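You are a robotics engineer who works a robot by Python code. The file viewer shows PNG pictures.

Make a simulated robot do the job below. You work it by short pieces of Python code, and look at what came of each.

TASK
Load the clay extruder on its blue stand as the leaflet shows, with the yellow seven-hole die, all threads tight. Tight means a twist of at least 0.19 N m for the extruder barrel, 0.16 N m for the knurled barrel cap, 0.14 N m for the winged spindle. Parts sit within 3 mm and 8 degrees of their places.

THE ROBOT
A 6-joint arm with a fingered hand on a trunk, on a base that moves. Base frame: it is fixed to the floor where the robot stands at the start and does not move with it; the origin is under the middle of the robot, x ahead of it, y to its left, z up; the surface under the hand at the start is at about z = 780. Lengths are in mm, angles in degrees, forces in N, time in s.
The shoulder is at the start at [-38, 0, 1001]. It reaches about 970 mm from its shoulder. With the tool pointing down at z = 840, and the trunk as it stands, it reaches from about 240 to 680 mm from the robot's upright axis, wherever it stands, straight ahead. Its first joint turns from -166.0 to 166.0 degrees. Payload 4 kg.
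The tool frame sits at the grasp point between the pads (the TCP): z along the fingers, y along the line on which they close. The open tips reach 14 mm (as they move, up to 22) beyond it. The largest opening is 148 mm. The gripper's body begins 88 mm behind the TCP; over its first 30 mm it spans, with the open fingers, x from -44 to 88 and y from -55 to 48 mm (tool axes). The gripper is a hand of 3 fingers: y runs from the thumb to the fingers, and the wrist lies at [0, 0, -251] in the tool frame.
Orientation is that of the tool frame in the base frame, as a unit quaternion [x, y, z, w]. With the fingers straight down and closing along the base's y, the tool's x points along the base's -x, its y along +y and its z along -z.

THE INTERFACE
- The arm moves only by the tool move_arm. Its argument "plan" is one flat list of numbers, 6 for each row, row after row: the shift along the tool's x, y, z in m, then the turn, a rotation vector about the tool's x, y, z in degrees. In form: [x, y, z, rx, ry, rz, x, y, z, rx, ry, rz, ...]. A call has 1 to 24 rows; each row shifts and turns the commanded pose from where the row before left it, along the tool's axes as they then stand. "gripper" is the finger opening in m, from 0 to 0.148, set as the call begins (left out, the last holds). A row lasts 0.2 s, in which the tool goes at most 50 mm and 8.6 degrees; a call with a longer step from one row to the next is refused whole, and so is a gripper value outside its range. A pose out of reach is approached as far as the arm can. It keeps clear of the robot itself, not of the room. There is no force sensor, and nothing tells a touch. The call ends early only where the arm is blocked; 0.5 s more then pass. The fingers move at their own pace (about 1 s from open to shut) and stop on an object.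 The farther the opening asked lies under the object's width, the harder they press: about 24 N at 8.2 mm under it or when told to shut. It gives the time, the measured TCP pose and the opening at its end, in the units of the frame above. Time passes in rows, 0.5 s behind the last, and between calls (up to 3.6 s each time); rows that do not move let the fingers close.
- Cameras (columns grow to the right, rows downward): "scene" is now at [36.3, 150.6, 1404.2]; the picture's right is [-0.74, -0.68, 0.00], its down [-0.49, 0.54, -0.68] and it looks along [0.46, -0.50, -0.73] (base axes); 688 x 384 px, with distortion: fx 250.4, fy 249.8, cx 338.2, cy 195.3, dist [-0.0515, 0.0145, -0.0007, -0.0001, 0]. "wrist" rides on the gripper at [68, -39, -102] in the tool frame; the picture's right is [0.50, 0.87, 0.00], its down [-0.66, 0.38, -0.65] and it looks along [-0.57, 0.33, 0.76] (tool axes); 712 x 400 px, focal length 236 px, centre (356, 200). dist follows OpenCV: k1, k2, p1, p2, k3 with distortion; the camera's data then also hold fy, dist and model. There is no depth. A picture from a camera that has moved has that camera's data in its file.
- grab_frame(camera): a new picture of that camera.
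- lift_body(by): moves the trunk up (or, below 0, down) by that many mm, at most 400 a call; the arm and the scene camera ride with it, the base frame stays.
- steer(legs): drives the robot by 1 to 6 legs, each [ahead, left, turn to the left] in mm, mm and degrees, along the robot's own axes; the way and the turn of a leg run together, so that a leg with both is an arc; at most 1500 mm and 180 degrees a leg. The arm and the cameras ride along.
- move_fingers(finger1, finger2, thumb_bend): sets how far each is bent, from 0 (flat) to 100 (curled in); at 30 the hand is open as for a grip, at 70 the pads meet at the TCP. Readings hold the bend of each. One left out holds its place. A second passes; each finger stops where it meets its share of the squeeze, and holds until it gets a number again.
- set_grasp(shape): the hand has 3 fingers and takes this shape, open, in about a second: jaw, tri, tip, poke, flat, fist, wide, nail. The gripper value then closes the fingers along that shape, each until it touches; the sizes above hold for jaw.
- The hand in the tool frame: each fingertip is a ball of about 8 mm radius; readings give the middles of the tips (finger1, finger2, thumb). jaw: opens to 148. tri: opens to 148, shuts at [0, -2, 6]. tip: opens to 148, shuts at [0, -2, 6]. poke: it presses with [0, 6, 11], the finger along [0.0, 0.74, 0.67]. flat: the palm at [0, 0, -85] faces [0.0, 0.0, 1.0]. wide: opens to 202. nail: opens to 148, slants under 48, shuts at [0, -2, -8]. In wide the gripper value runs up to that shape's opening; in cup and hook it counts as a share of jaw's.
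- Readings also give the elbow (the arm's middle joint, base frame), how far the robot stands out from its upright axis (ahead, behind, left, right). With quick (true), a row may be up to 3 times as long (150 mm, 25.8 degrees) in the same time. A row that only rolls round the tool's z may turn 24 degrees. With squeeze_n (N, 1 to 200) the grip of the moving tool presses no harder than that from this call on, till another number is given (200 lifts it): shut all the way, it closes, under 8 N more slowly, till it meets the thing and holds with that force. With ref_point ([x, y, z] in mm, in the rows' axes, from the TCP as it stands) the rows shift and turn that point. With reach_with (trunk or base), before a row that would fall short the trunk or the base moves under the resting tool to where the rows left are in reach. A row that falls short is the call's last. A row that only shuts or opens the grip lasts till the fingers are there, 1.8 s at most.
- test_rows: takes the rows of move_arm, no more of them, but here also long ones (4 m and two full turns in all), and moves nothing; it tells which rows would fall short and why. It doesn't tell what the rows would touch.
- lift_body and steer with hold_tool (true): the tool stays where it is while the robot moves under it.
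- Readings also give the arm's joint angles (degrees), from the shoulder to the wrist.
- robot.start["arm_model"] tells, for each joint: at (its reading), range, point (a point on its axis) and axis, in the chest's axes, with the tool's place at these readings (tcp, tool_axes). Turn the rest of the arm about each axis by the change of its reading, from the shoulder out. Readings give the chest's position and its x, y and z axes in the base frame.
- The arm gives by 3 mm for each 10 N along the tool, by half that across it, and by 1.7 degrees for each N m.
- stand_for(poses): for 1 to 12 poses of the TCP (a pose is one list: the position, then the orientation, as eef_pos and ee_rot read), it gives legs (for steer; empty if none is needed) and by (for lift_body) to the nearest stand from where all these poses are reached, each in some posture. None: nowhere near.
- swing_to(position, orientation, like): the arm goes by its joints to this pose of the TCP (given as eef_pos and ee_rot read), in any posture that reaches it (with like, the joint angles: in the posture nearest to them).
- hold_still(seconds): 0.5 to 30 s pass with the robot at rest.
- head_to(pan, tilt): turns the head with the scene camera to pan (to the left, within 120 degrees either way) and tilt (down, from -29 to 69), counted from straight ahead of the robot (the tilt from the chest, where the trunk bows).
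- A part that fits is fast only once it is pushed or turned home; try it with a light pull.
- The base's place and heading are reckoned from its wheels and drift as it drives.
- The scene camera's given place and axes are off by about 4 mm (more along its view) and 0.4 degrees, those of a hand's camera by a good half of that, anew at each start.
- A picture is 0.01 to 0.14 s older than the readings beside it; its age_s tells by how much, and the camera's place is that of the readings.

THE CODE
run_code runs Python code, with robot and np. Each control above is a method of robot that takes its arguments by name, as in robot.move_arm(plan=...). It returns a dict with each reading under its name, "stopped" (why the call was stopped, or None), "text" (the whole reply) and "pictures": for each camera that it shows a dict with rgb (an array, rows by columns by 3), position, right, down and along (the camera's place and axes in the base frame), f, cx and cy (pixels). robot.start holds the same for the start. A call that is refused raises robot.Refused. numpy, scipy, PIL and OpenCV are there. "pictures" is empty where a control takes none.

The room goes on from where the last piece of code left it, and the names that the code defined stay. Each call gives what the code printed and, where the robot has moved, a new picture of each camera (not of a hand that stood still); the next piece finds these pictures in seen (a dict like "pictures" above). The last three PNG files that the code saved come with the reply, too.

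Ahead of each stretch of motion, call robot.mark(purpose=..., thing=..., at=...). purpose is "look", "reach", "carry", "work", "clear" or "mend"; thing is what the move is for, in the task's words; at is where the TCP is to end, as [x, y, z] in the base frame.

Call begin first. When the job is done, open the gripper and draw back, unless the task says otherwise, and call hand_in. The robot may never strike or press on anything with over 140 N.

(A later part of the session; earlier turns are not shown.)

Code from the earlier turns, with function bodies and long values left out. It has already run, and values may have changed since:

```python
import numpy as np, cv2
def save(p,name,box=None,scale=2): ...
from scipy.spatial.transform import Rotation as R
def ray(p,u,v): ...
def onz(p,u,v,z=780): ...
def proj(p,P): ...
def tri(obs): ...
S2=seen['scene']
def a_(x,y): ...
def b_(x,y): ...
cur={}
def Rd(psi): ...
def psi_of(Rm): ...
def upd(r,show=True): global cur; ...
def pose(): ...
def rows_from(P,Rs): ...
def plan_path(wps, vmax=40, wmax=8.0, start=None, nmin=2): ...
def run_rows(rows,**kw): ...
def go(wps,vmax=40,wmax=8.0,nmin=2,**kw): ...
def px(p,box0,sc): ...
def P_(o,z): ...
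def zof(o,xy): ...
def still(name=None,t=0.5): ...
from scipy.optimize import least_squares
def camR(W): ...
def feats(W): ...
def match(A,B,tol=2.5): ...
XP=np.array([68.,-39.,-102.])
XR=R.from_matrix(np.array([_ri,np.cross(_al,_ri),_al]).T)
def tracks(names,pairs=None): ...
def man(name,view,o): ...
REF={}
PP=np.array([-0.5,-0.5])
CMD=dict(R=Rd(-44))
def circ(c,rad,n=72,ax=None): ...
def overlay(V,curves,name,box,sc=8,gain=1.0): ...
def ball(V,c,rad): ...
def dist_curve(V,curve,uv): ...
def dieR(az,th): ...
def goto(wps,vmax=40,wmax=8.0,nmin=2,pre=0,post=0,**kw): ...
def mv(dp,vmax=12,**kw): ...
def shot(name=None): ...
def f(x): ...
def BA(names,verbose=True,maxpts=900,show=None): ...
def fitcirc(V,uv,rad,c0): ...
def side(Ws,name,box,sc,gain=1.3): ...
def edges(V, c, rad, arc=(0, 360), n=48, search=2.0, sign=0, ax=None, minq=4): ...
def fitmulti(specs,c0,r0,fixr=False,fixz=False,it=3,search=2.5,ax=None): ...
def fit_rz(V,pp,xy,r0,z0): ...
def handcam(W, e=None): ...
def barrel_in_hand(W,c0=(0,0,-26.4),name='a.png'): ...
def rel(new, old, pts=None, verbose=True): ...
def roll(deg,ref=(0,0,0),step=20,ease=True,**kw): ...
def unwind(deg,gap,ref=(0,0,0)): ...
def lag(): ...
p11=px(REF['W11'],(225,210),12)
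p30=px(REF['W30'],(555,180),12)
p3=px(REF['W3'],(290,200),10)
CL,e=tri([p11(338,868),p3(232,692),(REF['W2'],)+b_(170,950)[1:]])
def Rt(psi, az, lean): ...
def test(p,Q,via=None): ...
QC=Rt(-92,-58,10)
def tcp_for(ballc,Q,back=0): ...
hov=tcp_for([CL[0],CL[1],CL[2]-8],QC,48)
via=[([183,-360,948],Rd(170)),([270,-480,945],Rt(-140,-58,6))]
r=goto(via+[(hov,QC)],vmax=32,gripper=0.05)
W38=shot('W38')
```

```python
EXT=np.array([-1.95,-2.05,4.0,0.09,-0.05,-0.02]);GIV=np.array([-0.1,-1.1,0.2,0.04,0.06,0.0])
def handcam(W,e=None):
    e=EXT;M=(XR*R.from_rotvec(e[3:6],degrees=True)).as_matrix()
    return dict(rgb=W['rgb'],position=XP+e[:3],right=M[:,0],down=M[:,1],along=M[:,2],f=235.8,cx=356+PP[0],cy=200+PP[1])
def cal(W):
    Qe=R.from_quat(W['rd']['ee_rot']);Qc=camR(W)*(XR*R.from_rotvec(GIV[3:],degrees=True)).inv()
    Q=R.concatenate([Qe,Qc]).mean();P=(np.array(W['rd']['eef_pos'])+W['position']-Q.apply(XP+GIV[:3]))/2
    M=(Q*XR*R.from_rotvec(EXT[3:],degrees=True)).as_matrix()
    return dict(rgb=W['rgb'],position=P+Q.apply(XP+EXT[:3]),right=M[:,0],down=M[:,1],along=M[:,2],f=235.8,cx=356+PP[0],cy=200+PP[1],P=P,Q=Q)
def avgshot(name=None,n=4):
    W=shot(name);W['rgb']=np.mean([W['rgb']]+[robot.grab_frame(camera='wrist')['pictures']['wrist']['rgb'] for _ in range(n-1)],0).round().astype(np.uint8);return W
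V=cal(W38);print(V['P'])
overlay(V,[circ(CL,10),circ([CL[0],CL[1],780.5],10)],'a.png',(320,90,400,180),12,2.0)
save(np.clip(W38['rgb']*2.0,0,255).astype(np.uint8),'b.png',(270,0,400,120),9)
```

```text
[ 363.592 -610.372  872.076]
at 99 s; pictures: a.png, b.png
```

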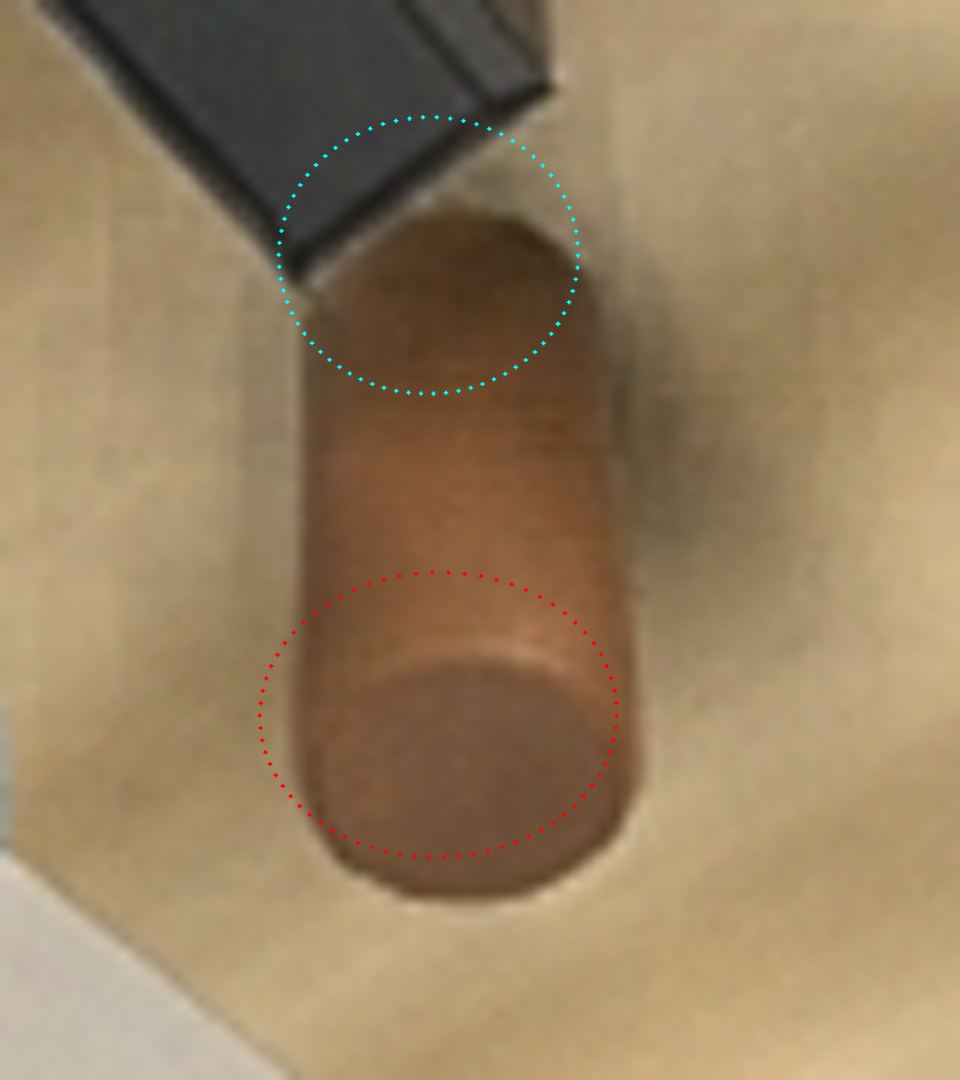

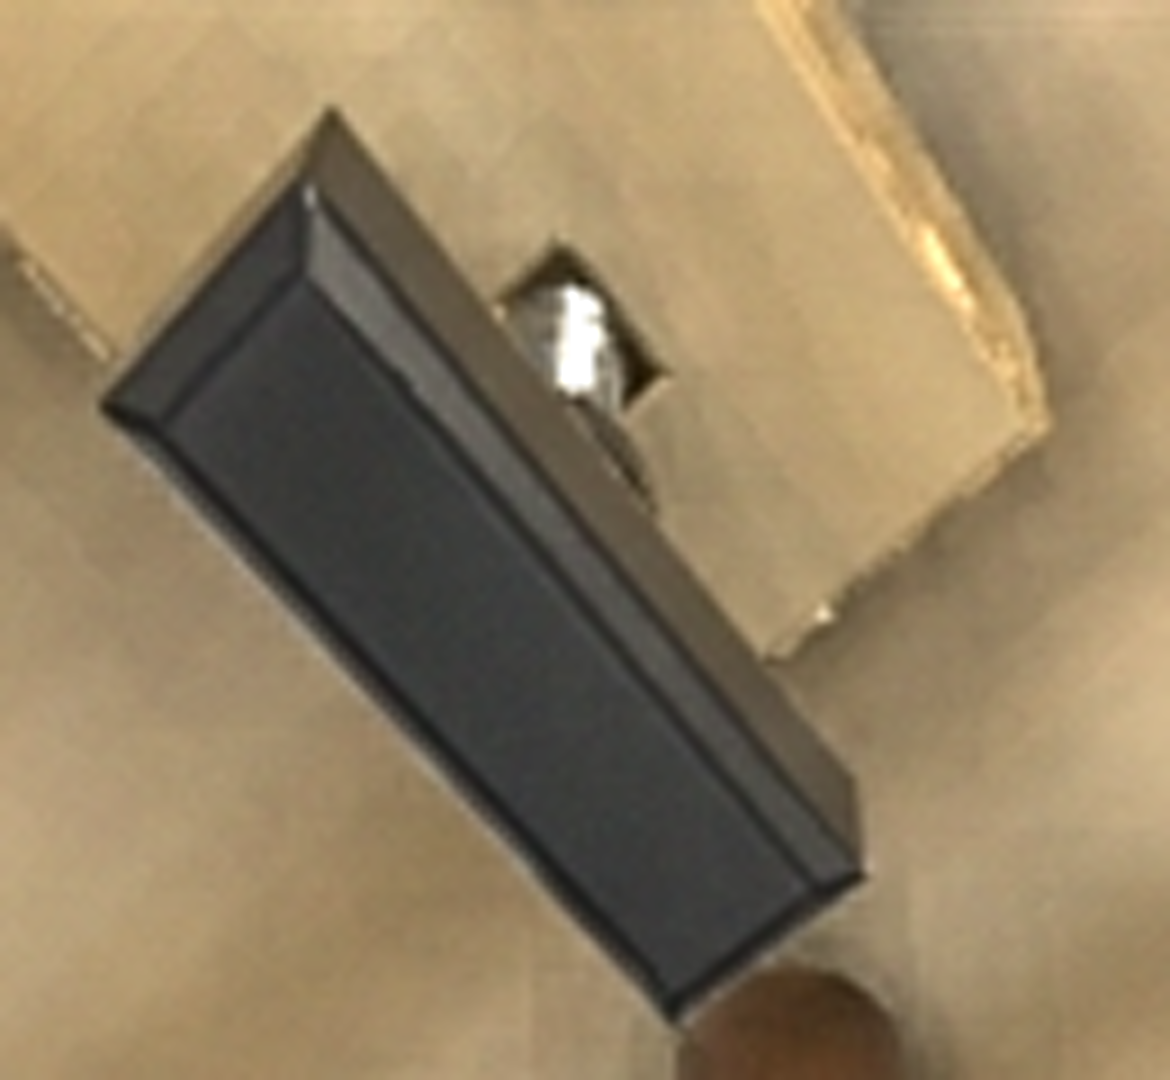

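```python
m_=px(V,(320,90),12)
uvb=np.array([m_(*p)[1:] for p in[(340,275),(400,225),(465,208),(530,228),(585,280)]])
uvt=np.array([m_(*p)[1:] for p in[(296,770),(345,865),(410,895),(470,903),(540,888),(605,845),(642,770)]])
uvf=np.array([m_(*p)[1:] for p in[(345,705),(400,670),(470,658),(540,672),(600,710)]])
def f(x): return np.r_[dist_curve(V,circ([x[0],x[1],781.5],x[3],180),uvb),dist_curve(V,circ([x[0],x[1],x[2]-1],x[3],180),uvt),dist_curve(V,circ([x[0],x[1],x[2]],x[4],180),uvf)]
o=least_squares(f,[370,-622,825,10,8.5]);print(o.x,o.fun.round(1))
print(tri([p11(338,868),p3(232,692),m_(470,785)]))
CL=o.x[:3].copy()
overlay(V,[circ(CL,o.x[4]),circ(CL-[0,0,1],o.x[3]),circ([CL[0],CL[1],781.5],o.x[3])],'a.png',(320,90,400,180),10,2.0)
```

```text
[ 370.319 -622.754  827.034   10.       9.125] [ 0.5  0.2 -0.4 -0.1 -0.  -0.1 -0.2  0.  -0.1  0.1  0.2 -0.1 -0.1 -0.1
  0.   0.2  0. ]
(array([ 370.607, -621.879,  825.898]), [array([-0.5, -0.1]), array([-0.7,  0.7]), array([ 0.9, -1.7])])
at 99 s; pictures: a.png
```

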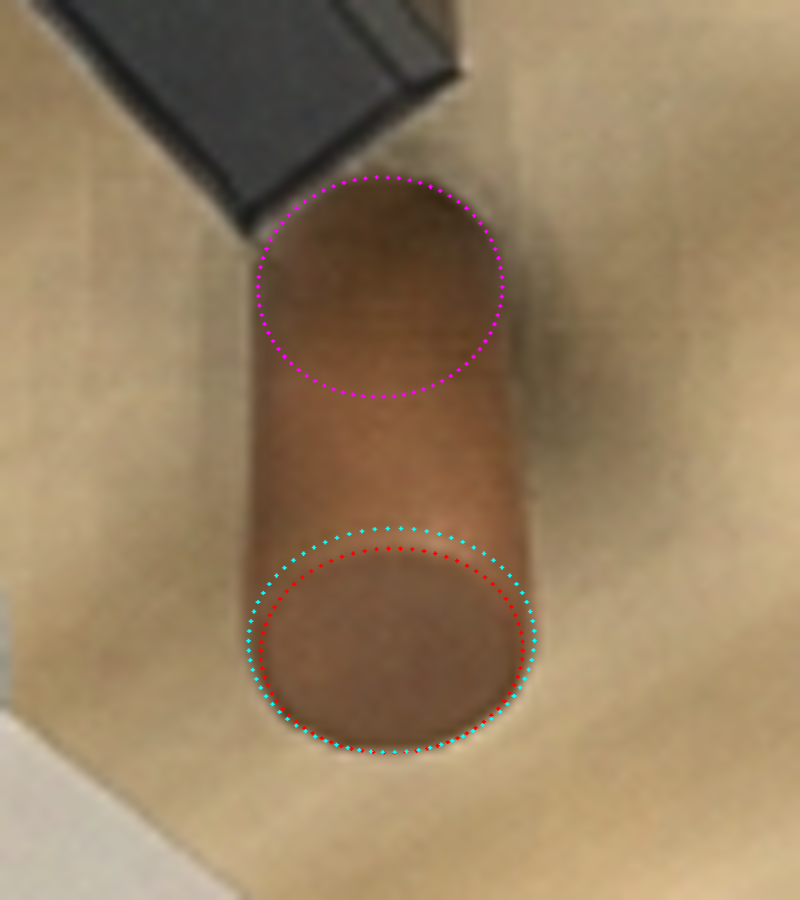

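```python
CMD['P']=V['P'].copy()
g=tcp_for([CL[0],CL[1],818],QC)
robot.mark(purpose="reach",thing="clay slug",at=[float(v) for v in g])
r=goto([(g+[-1.5,2.5,26],QC),(g,QC)],vmax=10,gripper=0.036)
W39=avgshot('W39');V=cal(W39);print(V['P'])
tips=[V['P']+V['Q'].apply(t) for t in cur['fingertips']]
overlay(V,[circ(CL,9.1),circ(CL-[0,0,1],10),circ([CL[0],CL[1],781.5],10)]+[ball(V,t,8) for t in tips],'a.png',(300,110,420,230),9,2.0)
```

```text
t 100.4 pos [368.2, -620.7, 824.1] psi -91.71 zax [0.0932, -0.1455, -0.985] gap 35.0 j [15.2, 60.9, 0.0, 26.2, 3.3, 72.1, -57.3] stop None # 0
   tips [[22.8, 13.0, 5.4], [-21.7, 12.2, 5.2], [0.1, -26.3, 5.8]] bend [61.0, 60.0, 61.0]
   cmd [ 370.3  -621.63  823.62]
[ 368.845 -621.1    823.927]
at 100 s; pictures: scene, wrist, a.png
```

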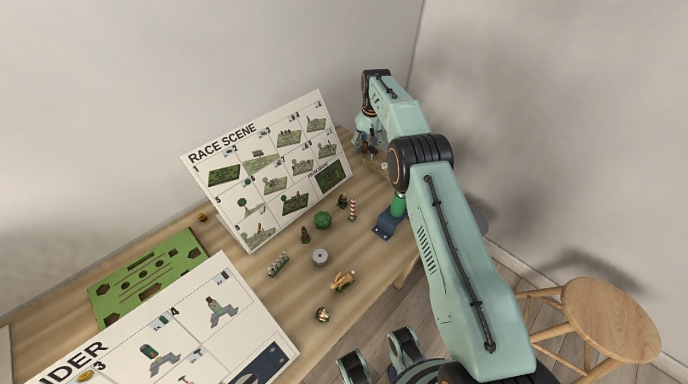

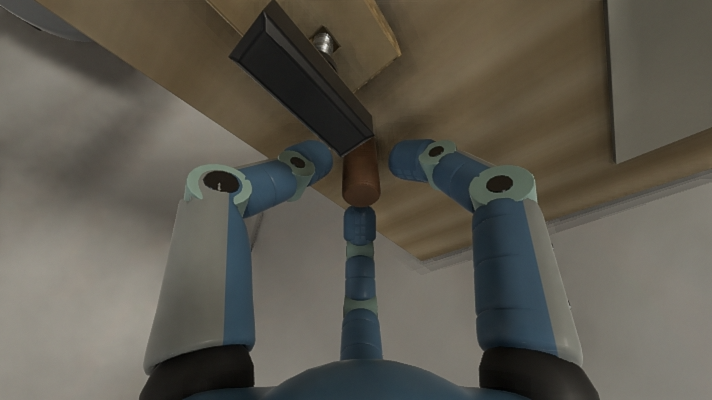

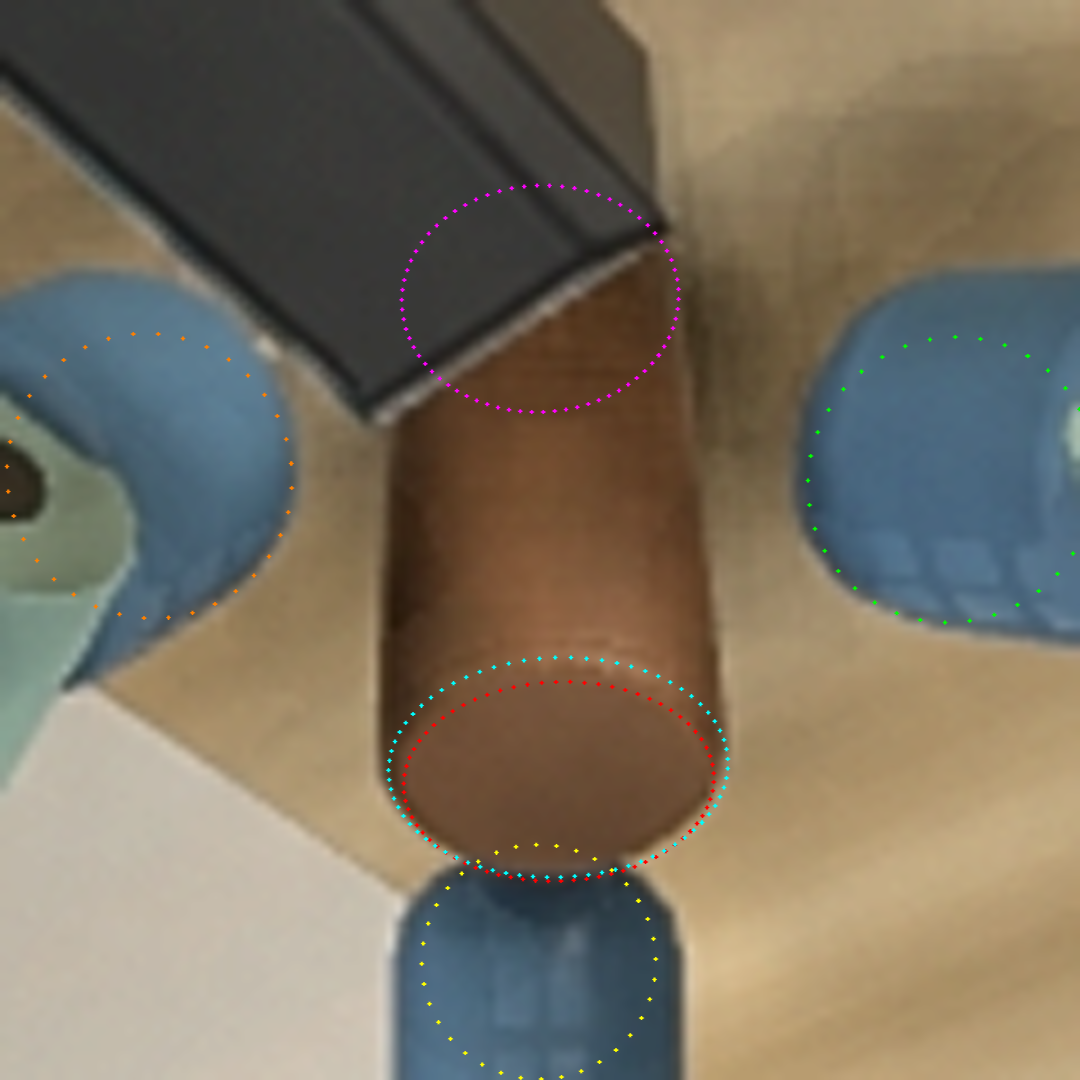

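```python
r=mv([1.0,0.1,0],vmax=3)
r=run_rows([[0]*6],gripper=0.0,squeeze_n=7)
W40=avgshot('W40');V=cal(W40)
overlay(V,[circ(CL,9.1),circ(CL-[0,0,1],10),circ([CL[0],CL[1],781.5],10)],'a.png',(300,110,420,230),9,2.0)
```

```text
t 100.8 pos [370.0, -621.3, 824.7] psi -91.71 zax [0.0932, -0.1455, -0.985] gap 35.0 j [15.1, 60.9, 0.0, 26.1, 3.3, 72.1, -57.3] stop None # 0
   tips [[22.8, 13.0, 5.4], [-21.7, 12.2, 5.2], [0.1, -26.3, 5.8]] bend [61.0, 60.0, 61.0]
   cmd [ 371.3  -621.53  823.62]
t 102.2 pos [368.8, -621.3, 825.2] psi -91.71 zax [0.0932, -0.1455, -0.985] gap 17.4 j [15.2, 61.3, 0.0, 25.2, 3.3, 72.6, -57.2] stop None # 0
   tips [[13.4, 8.0, 5.5], [-13.9, 9.0, 5.4], [0.2, -16.0, 5.8]] bend [66.0, 66.0, 65.0]
at 102 s; pictures: scene, wrist, a.png
```

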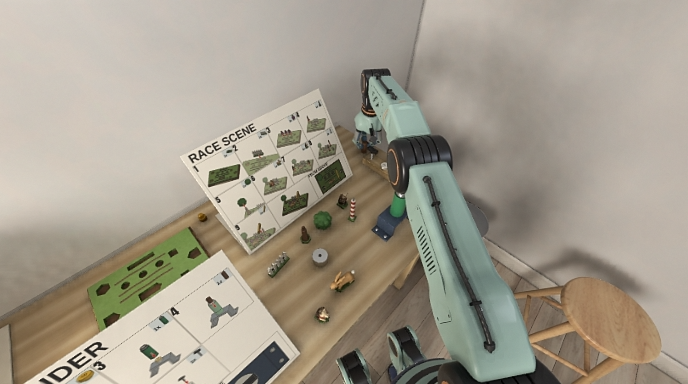

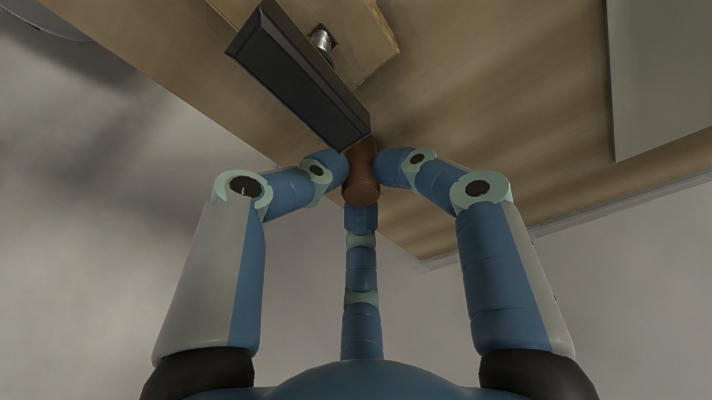

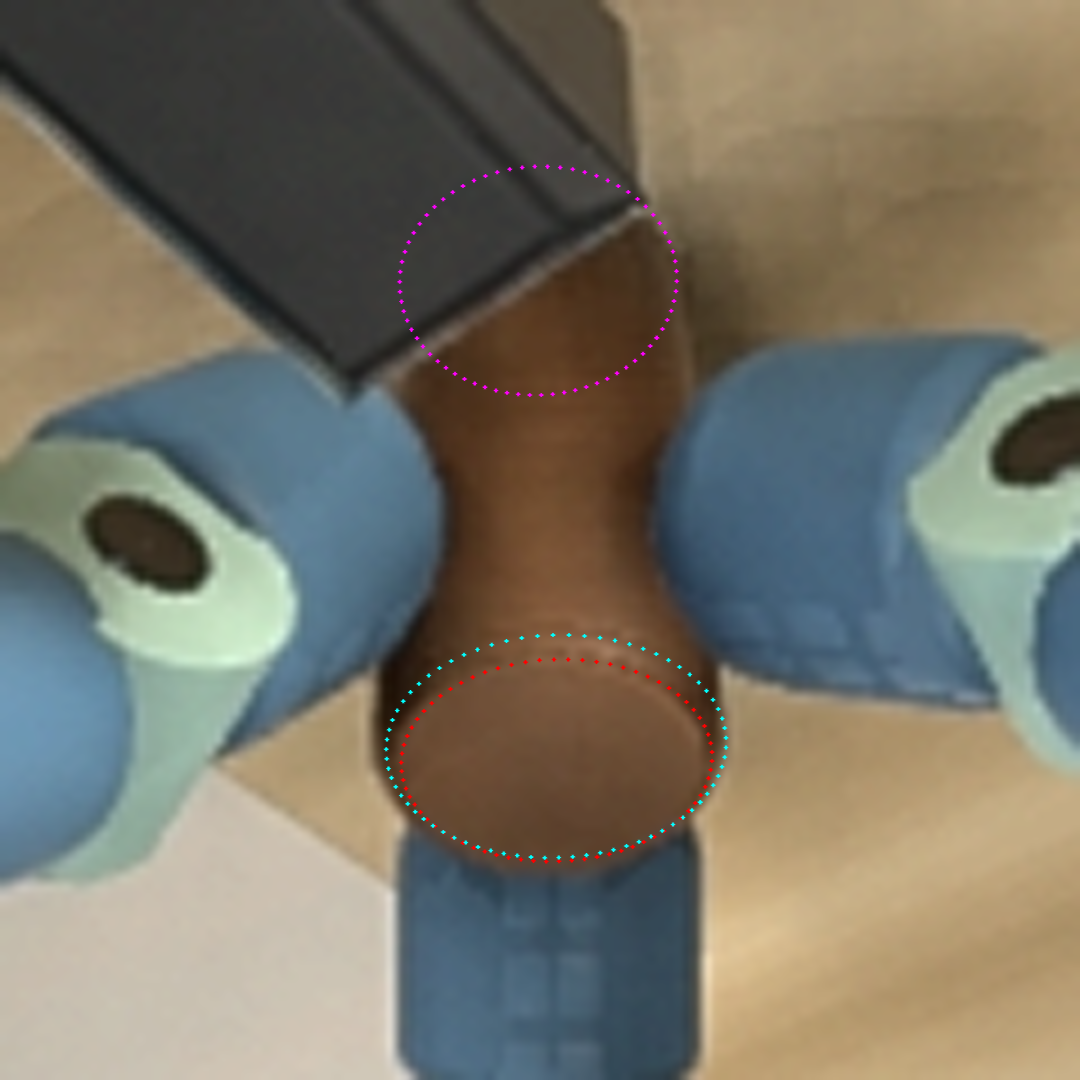

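```python
robot.mark(purpose="carry",thing="clay slug",at=[181.6,-356,985])
r=goto([([368,-617,868],None)],vmax=14)
W41=shot('W41')
print(cur['finger_gap'])
if 15<cur['finger_gap']<20:
    r=goto([([340,-575,935],None),([235,-435,992],None),([181.6,-356,985],None)],vmax=30)
W42=avgshot('W42')
side([W40,W41,W42],'a.png',(320,100,400,220),7,1.8)
```

```text
t 103.5 pos [365.9, -617.0, 868.3] psi -91.71 zax [0.0932, -0.1455, -0.985] gap 17.8 j [15.4, 57.7, 0.0, 25.3, 3.3, 76.1, -57.3] stop None # 0
   tips [[13.4, 8.0, 5.5], [-13.9, 9.0, 5.4], [0.2, -16.0, 5.8]] bend [66.0, 66.0, 65.0]
   cmd [ 368. -617.  868.]
17.8
t 106.6 pos [179.5, -354.3, 985.5] psi -91.63 zax [0.0947, -0.144, -0.985] gap 15.2 j [20.8, -5.4, 0.0, 114.4, 6.7, 50.8, -65.8] stop None # 0
   tips [[13.6, 8.5, 5.7], [-13.8, 8.2, 6.4], [0.2, -16.0, 5.8]] bend [66.0, 65.0, 66.0]
   cmd [ 181.6 -356.   985. ]
at 107 s; pictures: scene, wrist, a.png
```

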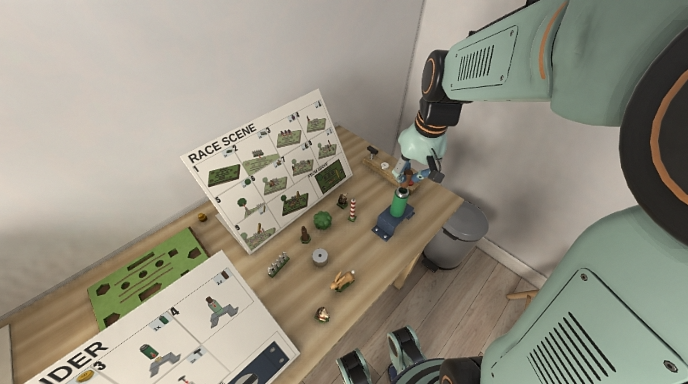

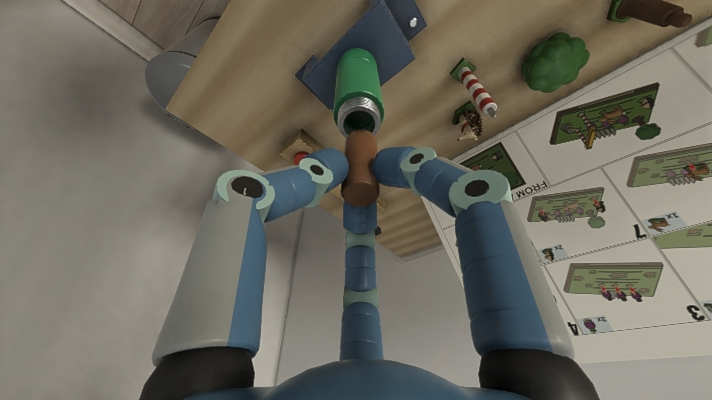

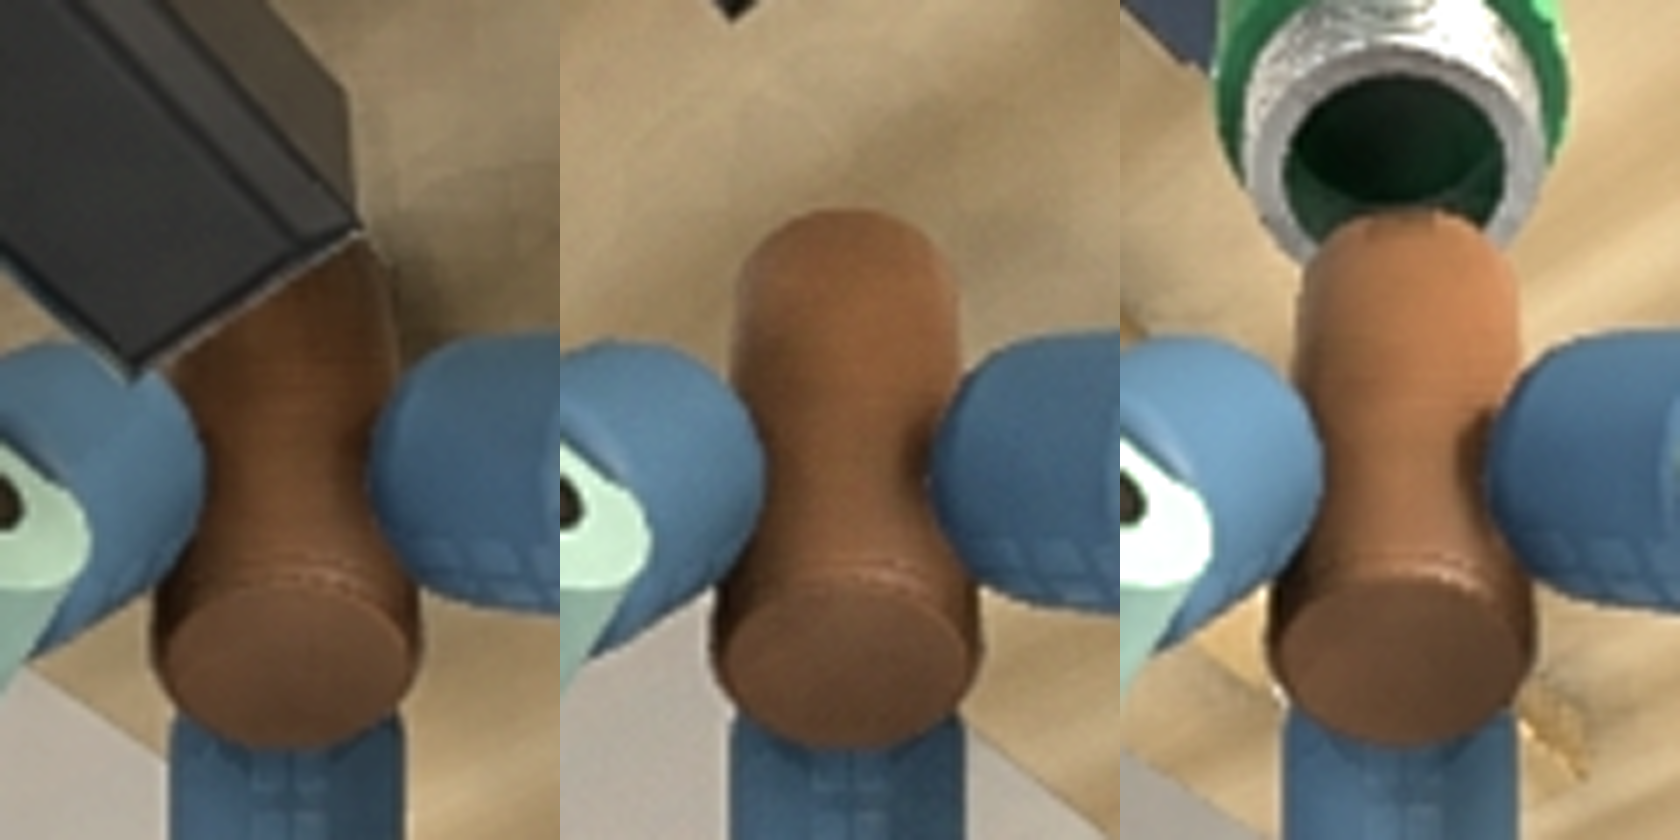

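```python
V=cal(W42);BT=np.array([181.6,-356.6,921.3])
m7=lambda x,y:(V,320+(x-1120+.5)/7-.5,100+(y+.5)/7-.5)
c0=P_(m7(1394,180),921.3)
bi=fitmulti([(V,(150,390),1)],c0,11.27,fixz=True,fixr=True)
fitmulti([(V,(150,390),1)],c0,11.27,fixr=True)
def cylfit(V,top0,bot0,rad,L,arct,arcb,rtop=None,rbot=None,name='a.png',box=(320,100,400,220),gain=1.6):
    rtop=rtop or rad;rbot=rbot or rad
    def geo(x):
        ax=R.from_rotvec([x[3],x[4],0],degrees=True);return x[:3],x[:3]-ax.apply([0,0,L]),ax
    d=(np.array(top0)-bot0);d/=np.linalg.norm(d);x=np.r_[top0,-np.degrees(d[1]),np.degrees(d[0])]
    for k in range(3):
        t,b,ax=geo(x);Et=edges(V,t,rtop,arct,n=72,search=3.5 if k==0 else 1.5,ax=ax,minq=2);Eb=edges(V,b,rbot,arcb,n=72,search=3.5 if k==0 else 1.5,ax=ax,minq=2)
        def f(y):
            t,b,ax=geo(y);return np.r_[dist_curve(V,circ(t,rtop,180,ax),Et),dist_curve(V,circ(b,rbot,180,ax),Eb),0.05*(y[2]-top0[2])]
        o=least_squares(f,x,loss='soft_l1',f_scale=0.25);x=o.x
    t,b,ax=geo(x);print('top',t.round(2),'bottom',b.round(2),'tilt',x[3:].round(1),len(Et),len(Eb),'rms %.2f'%np.sqrt((o.fun**2).mean()))
    overlay(V,[circ(t,rtop,72,ax),circ(b,rbot,72,ax)],name,box,9,gain)
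    return t,b
t0=V['P']+[0.5,-1,1.7]
ct,cb=cylfit(V,t0,t0-[0,0,44],10,44,[(0,35),(60,120),(145,185)],(185,355))
print('bottom-bore',cb-bi[:3],'tool',V['Q'].inv().apply(ct-V['P']),V['Q'].inv().apply(cb-V['P']))
```

```text
fit [ 181.6  -356.52  921.3    11.27] n [33] rms 0.12
  fit [ 181.45 -356.28  921.78   11.27] n [33] rms 0.11
top [ 179.99 -356.11  987.4 ] bottom [ 181.64 -355.03  943.44] tilt [ 1.4 -2.1] 29 33 rms 0.41
bottom-bore [ 0.042  1.494 22.139] tool [-1.741  0.335 -1.643] [ 5.562 -2.409 41.66 ]
at 107 s; pictures: a.png
```

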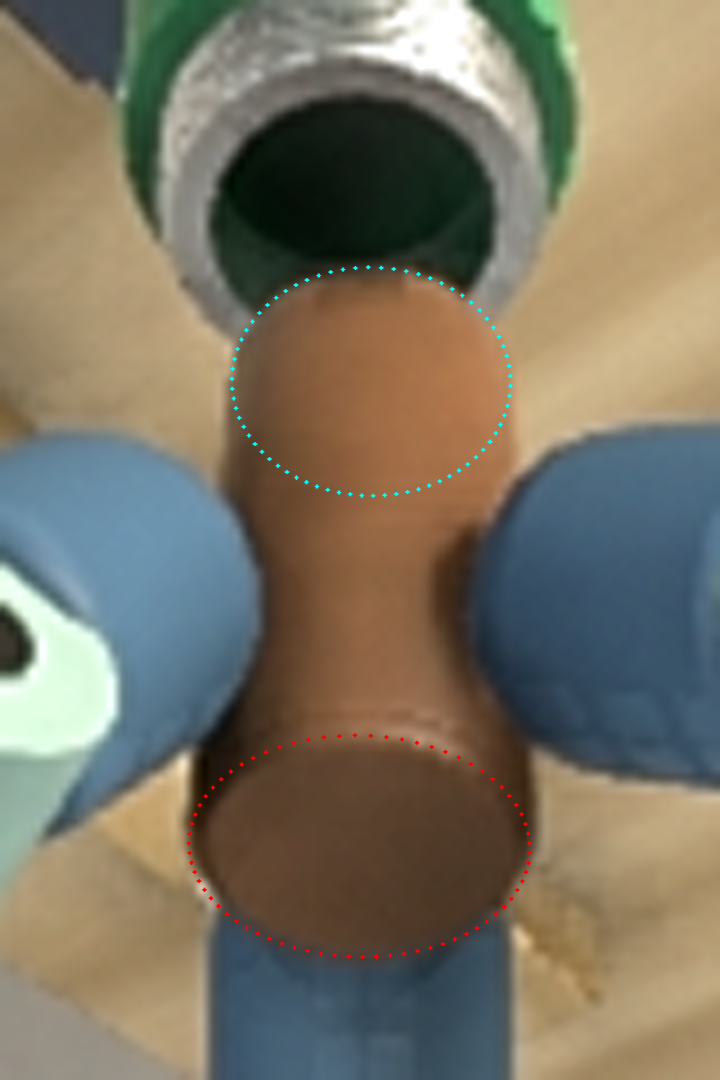

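```python
BT=bi[:3].copy()
def aim(V,ct,cb,target,straighten=1.0):
    d=(ct-cb)/np.linalg.norm(ct-cb);rv=np.cross(d,[0,0,1])*straighten;Rc=R.from_rotvec(rv)
    CMD['P']=V['P'].copy()
    return np.array(target)-Rc.apply(cb-V['P']),Rc*CMD['R']
p,Q=aim(V,ct,cb,BT+[0,0,4.5]);ctt=V['Q'].inv().apply(ct-V['P']);cbt=V['Q'].inv().apply(cb-V['P'])
robot.mark(purpose="carry",thing="clay slug",at=[float(p[0]),float(p[1]),float(p[2]-30)])
r=goto([(p,Q)],vmax=6,wmax=1.5)
W43=avgshot('W43');V=cal(W43)
bi=fitmulti([(V,[(175,365)],1)],BT,11.27,fixz=True,fixr=True)
cb=V['P']+V['Q'].apply(cbt);ct=V['P']+V['Q'].apply(ctt);print(cb-bi[:3],ct-cb)
overlay(V,[circ(bi[:3],11.27),circ(bi[:3],15),circ(cb,10)],'a.png',(325,105,395,175),13,1.2)
```

```text
t 107.8 pos [182.7, -355.9, 968.6] psi -91.57 zax [0.0579, -0.1657, -0.9845] gap 15.2 j [18.6, -4.3, 0.0, 115.9, 2.8, 47.5, -61.8] stop None # 0
   tips [[13.6, 8.5, 5.7], [-13.8, 8.2, 6.4], [0.2, -16.0, 5.8]] bend [66.0, 65.0, 66.0]
   cmd [ 181.42 -355.07  967.87]
  fit [ 181.92 -357.32  921.3    11.27] n [25] rms 0.14
[ 0.999 -0.92   5.165] [-0.052 -0.029 44.   ]
at 108 s; pictures: scene, wrist, a.png
```

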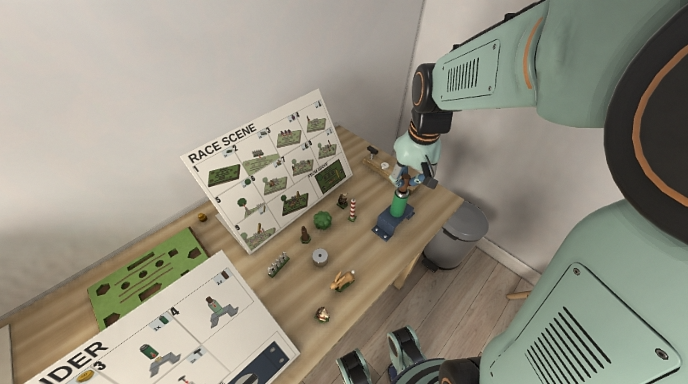

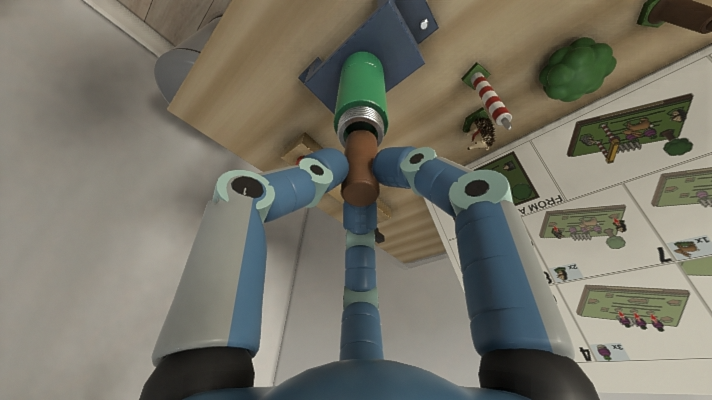

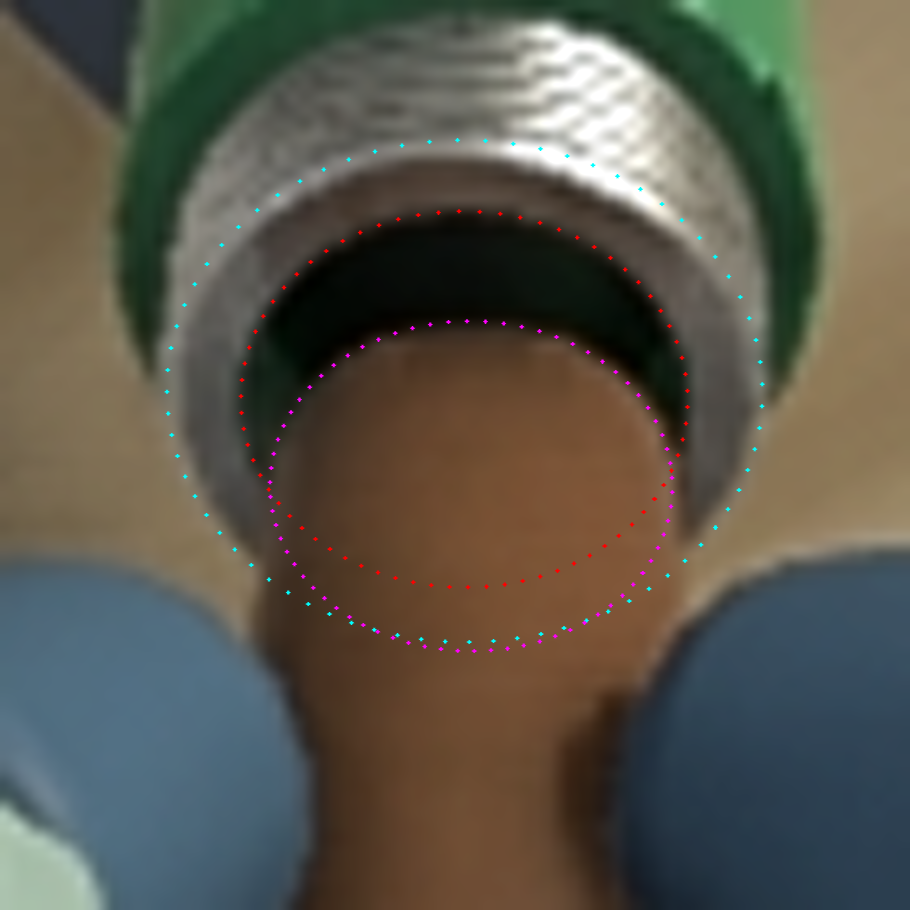

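```python
p=CMD['P']+[-0.8,0.7,0]
r=goto([(p+[0,0,-2],None),(p+[0,0,-12],None)],vmax=3)
W44=shot('W44')
d=np.abs(W44['rgb'][180:205,345:378].astype(float)-W43['rgb'][180:205,345:378]).mean();print(d,cal(W44)['P'])
side([W43,W44],'a.png',(320,100,400,220),7,1.5)
```

```text
t 109.1 pos [179.5, -355.2, 962.9] psi -91.46 zax [0.0621, -0.1728, -0.983] gap 17.2 j [18.7, -4.2, 0.0, 117.0, 2.8, 46.2, -61.9] stop None # 0
   tips [[13.8, 6.3, 5.2], [-13.4, 7.9, 4.6], [0.2, -16.0, 5.8]] bend [66.0, 66.0, 65.0]
   cmd [ 180.62 -354.37  955.87]
4.565656565656566 [ 179.953 -355.016  963.167]
at 109 s; pictures: scene, wrist, a.png
```

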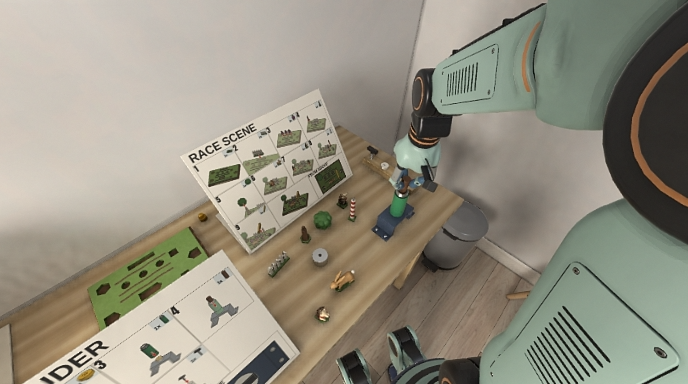

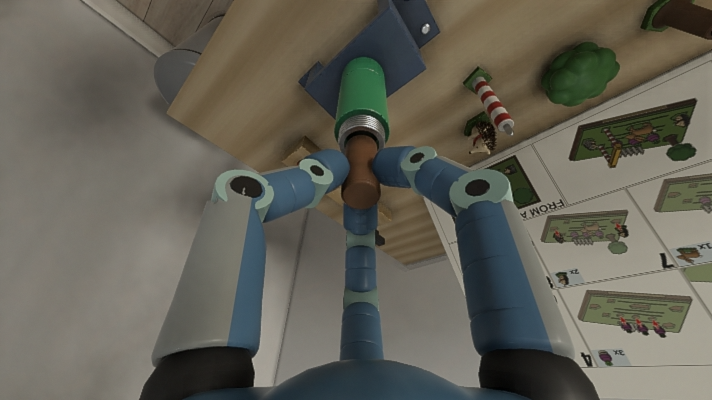

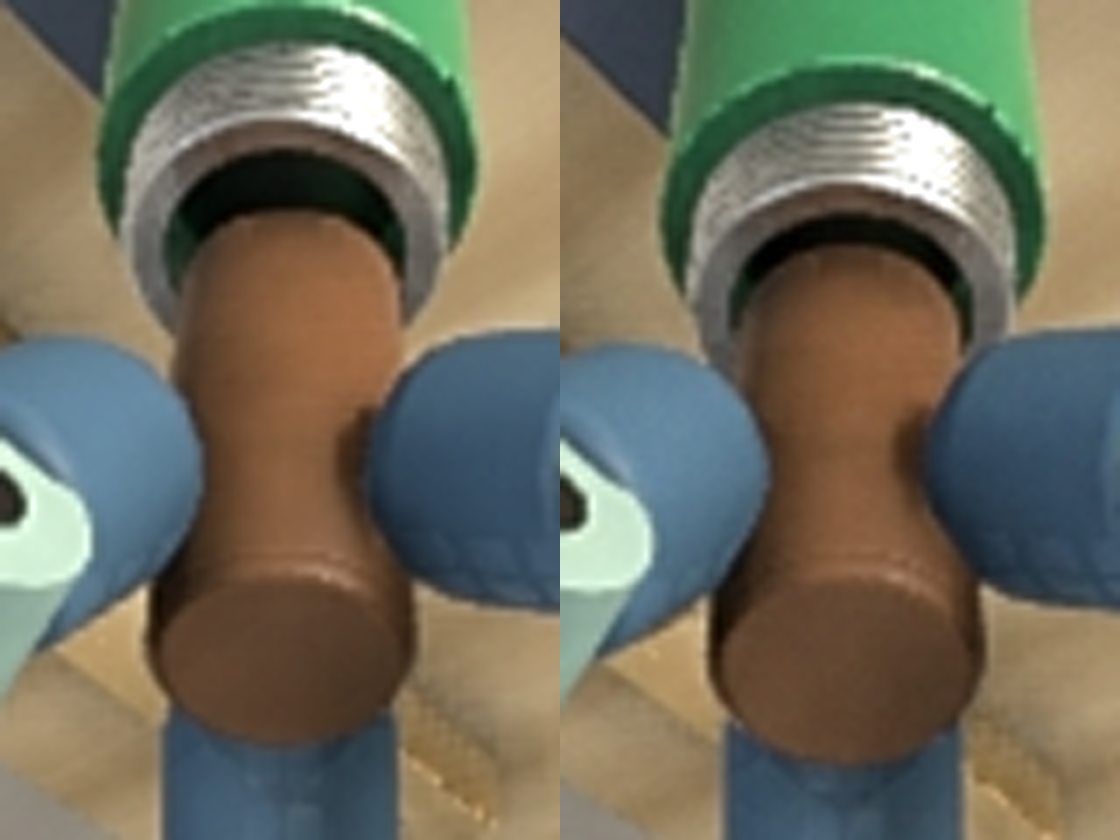

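```python
W44=avgshot('W44');V=cal(W44)
bi=fitmulti([(V,[(165,375)],1)],BT,11.27,fixr=True)
bi=fitmulti([(V,[(165,375)],1)],BT,11.27,fixz=True,fixr=True)
m7=lambda x,y:(V,320+(x-560+.5)/7-.5,100+(y+.5)/7-.5)
uv=np.array([m7(*p)[1:] for p in[(748,300),(770,272),(805,251),(850,243),(900,252),(935,275),(955,302)]])
o=least_squares(lambda x:dist_curve(V,circ([x[0],x[1],922.3],10,180),uv),bi[:2]);cb=np.r_[o.x,922.3];print(cb-bi[:3],o.fun.round(1))
# top: flat face edge r=9.1, 45 above
uvf=np.array([m7(*p)[1:] for p in[(722,670),(745,620),(790,590),(850,580),(910,592),(955,625),(972,675),(945,735),(850,765),(755,735)]])
o=least_squares(lambda x:np.r_[dist_curve(V,circ(x[:3],x[3],180),uvf),x[2]-967.3],np.r_[V['P']+[0,0,4],9.1]);ct=o.x[:3];print(o.x,o.fun.round(1),ct-cb)
overlay(V,[circ(bi[:3],11.27),circ(cb,10),circ(ct,o.x[3])],'a.png',(325,105,395,220),10,1.5)
```

```text
fit [ 180.69 -356.79  923.28   11.27] n [29] rms 0.14
  fit [ 181.31 -357.97  921.3    11.27] n [29] rms 0.22
[ 0.603 -0.953  1.   ] [-0.2  0.   0.1  0.1  0.   0.  -0.2]
[ 180.236 -355.247  967.3      9.882] [ 1.1  0.4 -0.6 -1.  -0.7  0.3  1.3 -0.5 -1.2 -0.4 -0. ] [-1.679  3.676 45.   ]
at 109 s; pictures: a.png
```

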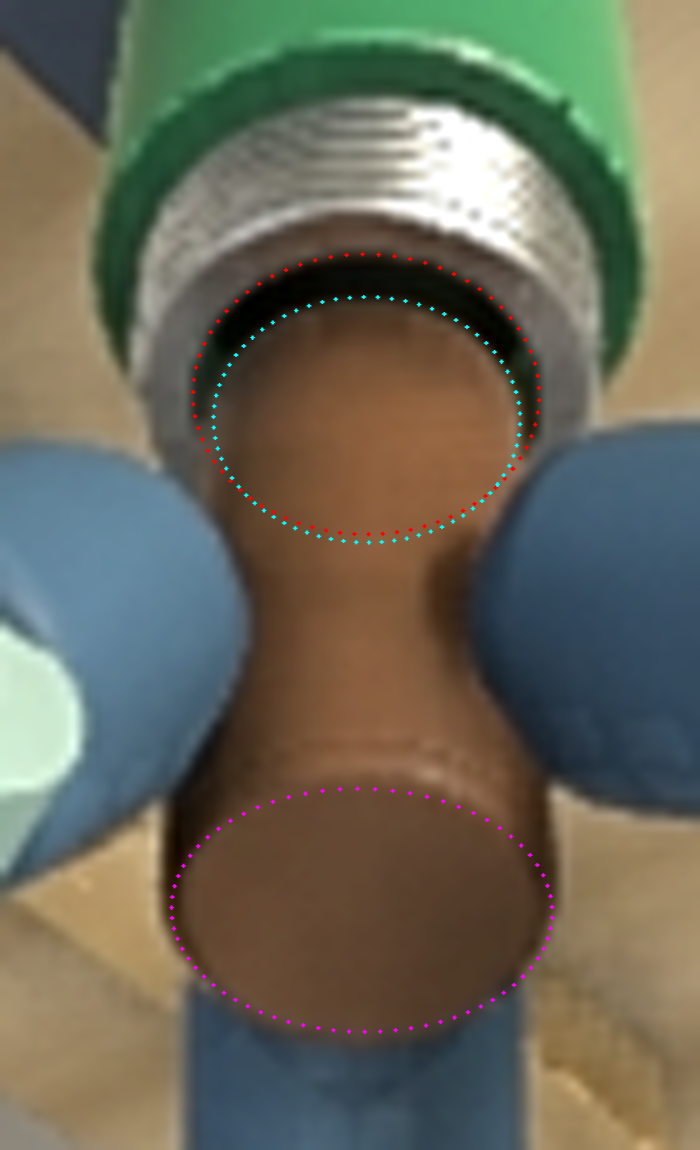

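```python
cbt44=V['Q'].inv().apply(cb-V['P']);print(cbt44)
robot.mark(purpose="mend",thing="clay slug",at=[181,-355,965.5])
r=mv([0,0,9.5],vmax=4)
W45=avgshot('W45');V=cal(W45);print(V['P'])
bi=fitmulti([(V,[(170,370)],1)],BT,11.27,fixr=True)
bi=fitmulti([(V,[(170,370)],1)],BT,11.27,fixz=True,fixr=True)
side([W43,W44,W45],'a.png',(325,105,395,220),8,1.5)
```

```text
[ 3.21  -0.692 40.969]
t 110.2 pos [180.3, -355.3, 965.3] psi -91.55 zax [0.0606, -0.1685, -0.9838] gap 15.5 j [18.7, -4.4, 0.0, 116.5, 2.9, 47.0, -61.9] stop None # 0
   tips [[13.9, 7.7, 6.0], [-14.1, 8.0, 7.0], [0.2, -16.0, 5.8]] bend [65.0, 65.0, 66.0]
   cmd [ 180.62 -354.37  965.37]
[ 180.363 -355.485  965.667]
  fit [ 180.89 -356.95  921.89   11.27] n [27] rms 0.15
  fit [ 181.08 -357.29  921.3    11.27] n [27] rms 0.15
at 110 s; pictures: scene, wrist, a.png
```

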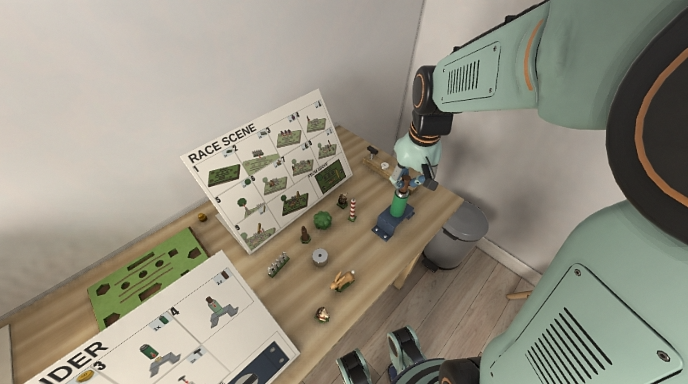

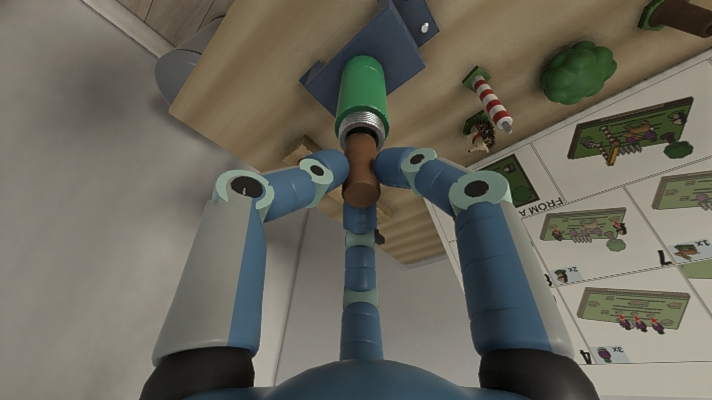

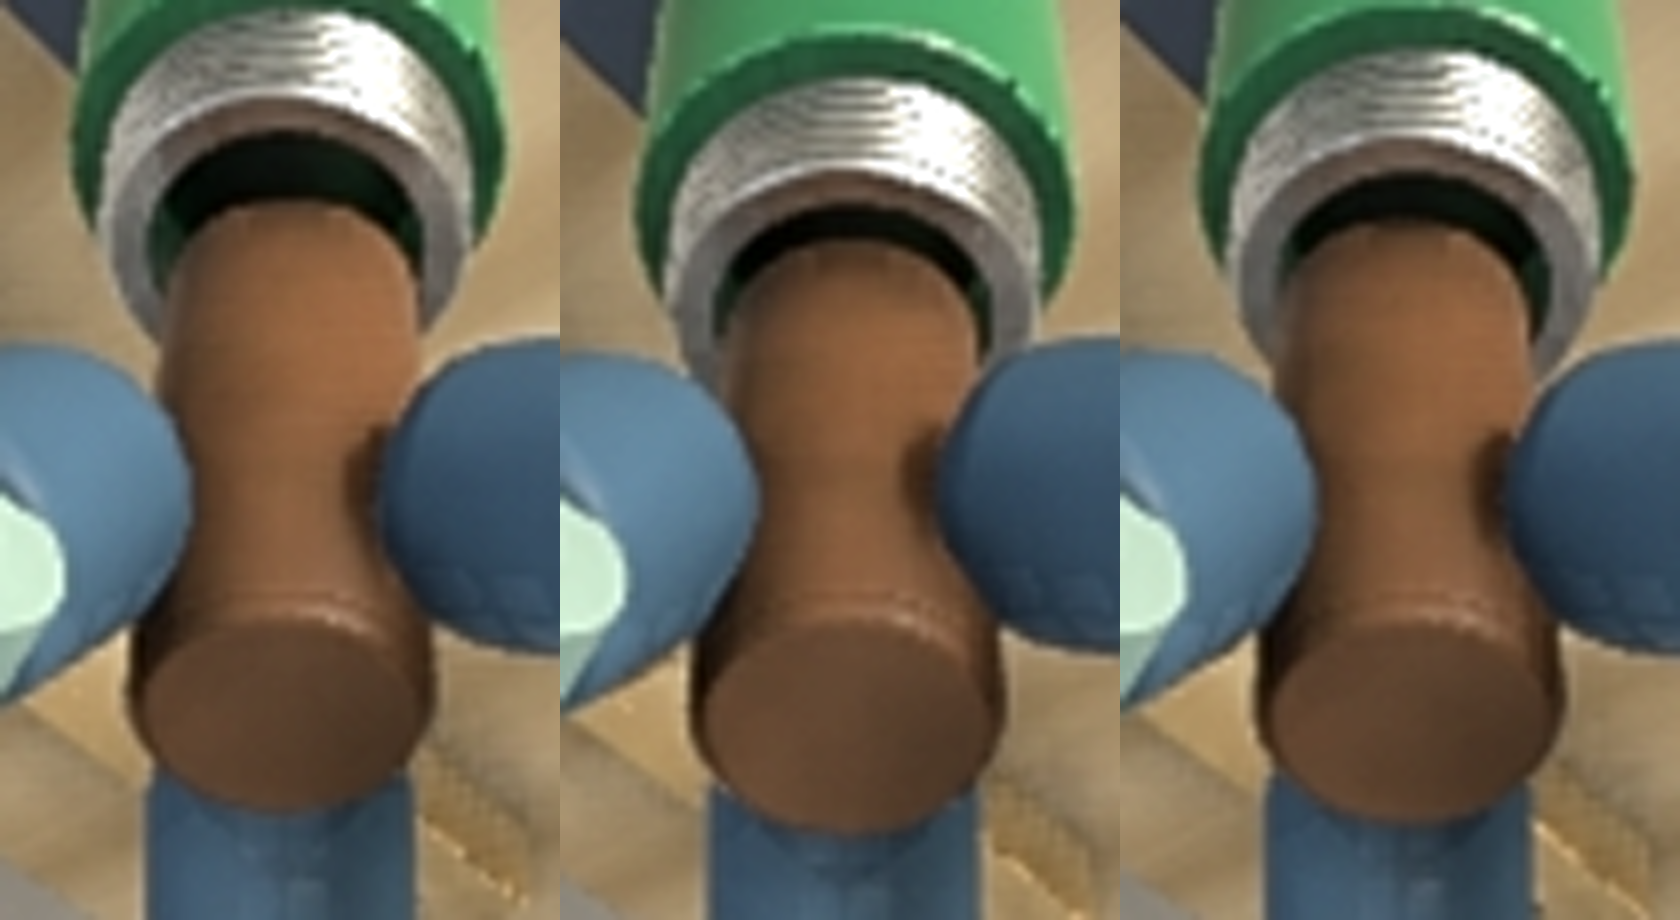

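```python
H=handcam(W45);m8=lambda x,y:(H,325+(x-1120+.5)/8-.5,105+(y+.5)/8-.5)
axw=V['Q'].inv()*R.from_euler('z',0)   # world-level circles in the tool frame
def endfit(H,uv,rad,zt,ax,c0):
    o=least_squares(lambda x:dist_curve(H,circ([x[0],x[1],zt],rad,180,ax),uv),c0);print('  end',o.x.round(2),o.fun.round(1));return np.r_[o.x,zt]
uv=np.array([m8(*p)[1:] for p in[(1290,290),(1315,255),(1355,230),(1405,222),(1460,231),(1500,258),(1522,295)]])
cbt=endfit(H,uv,10,40.9,axw,[4,-1.5])
cb=V['P']+V['Q'].apply(cbt);bore=(np.array([180.89,-356.95,921.89])+[181.08,-357.29,921.3])/2
ct=V['P']+V['Q'].apply(ctt+[0,0,-0.8]);print('end-bore',cb-bore,'axis',ct-cb)
overlay(V,[circ(bore,11.27),circ(cb,10),circ(ct,10)],'a.png',(325,105,395,220),10,1.5)
```

```text
end [ 3.97 -1.83] [ 0.2  0.1 -0.1 -0.  -0.2  0.   0.3]
end-bore [ 0.119 -1.296  3.05 ] axis [-0.616  1.619 43.737]
at 110 s; pictures: a.png
```

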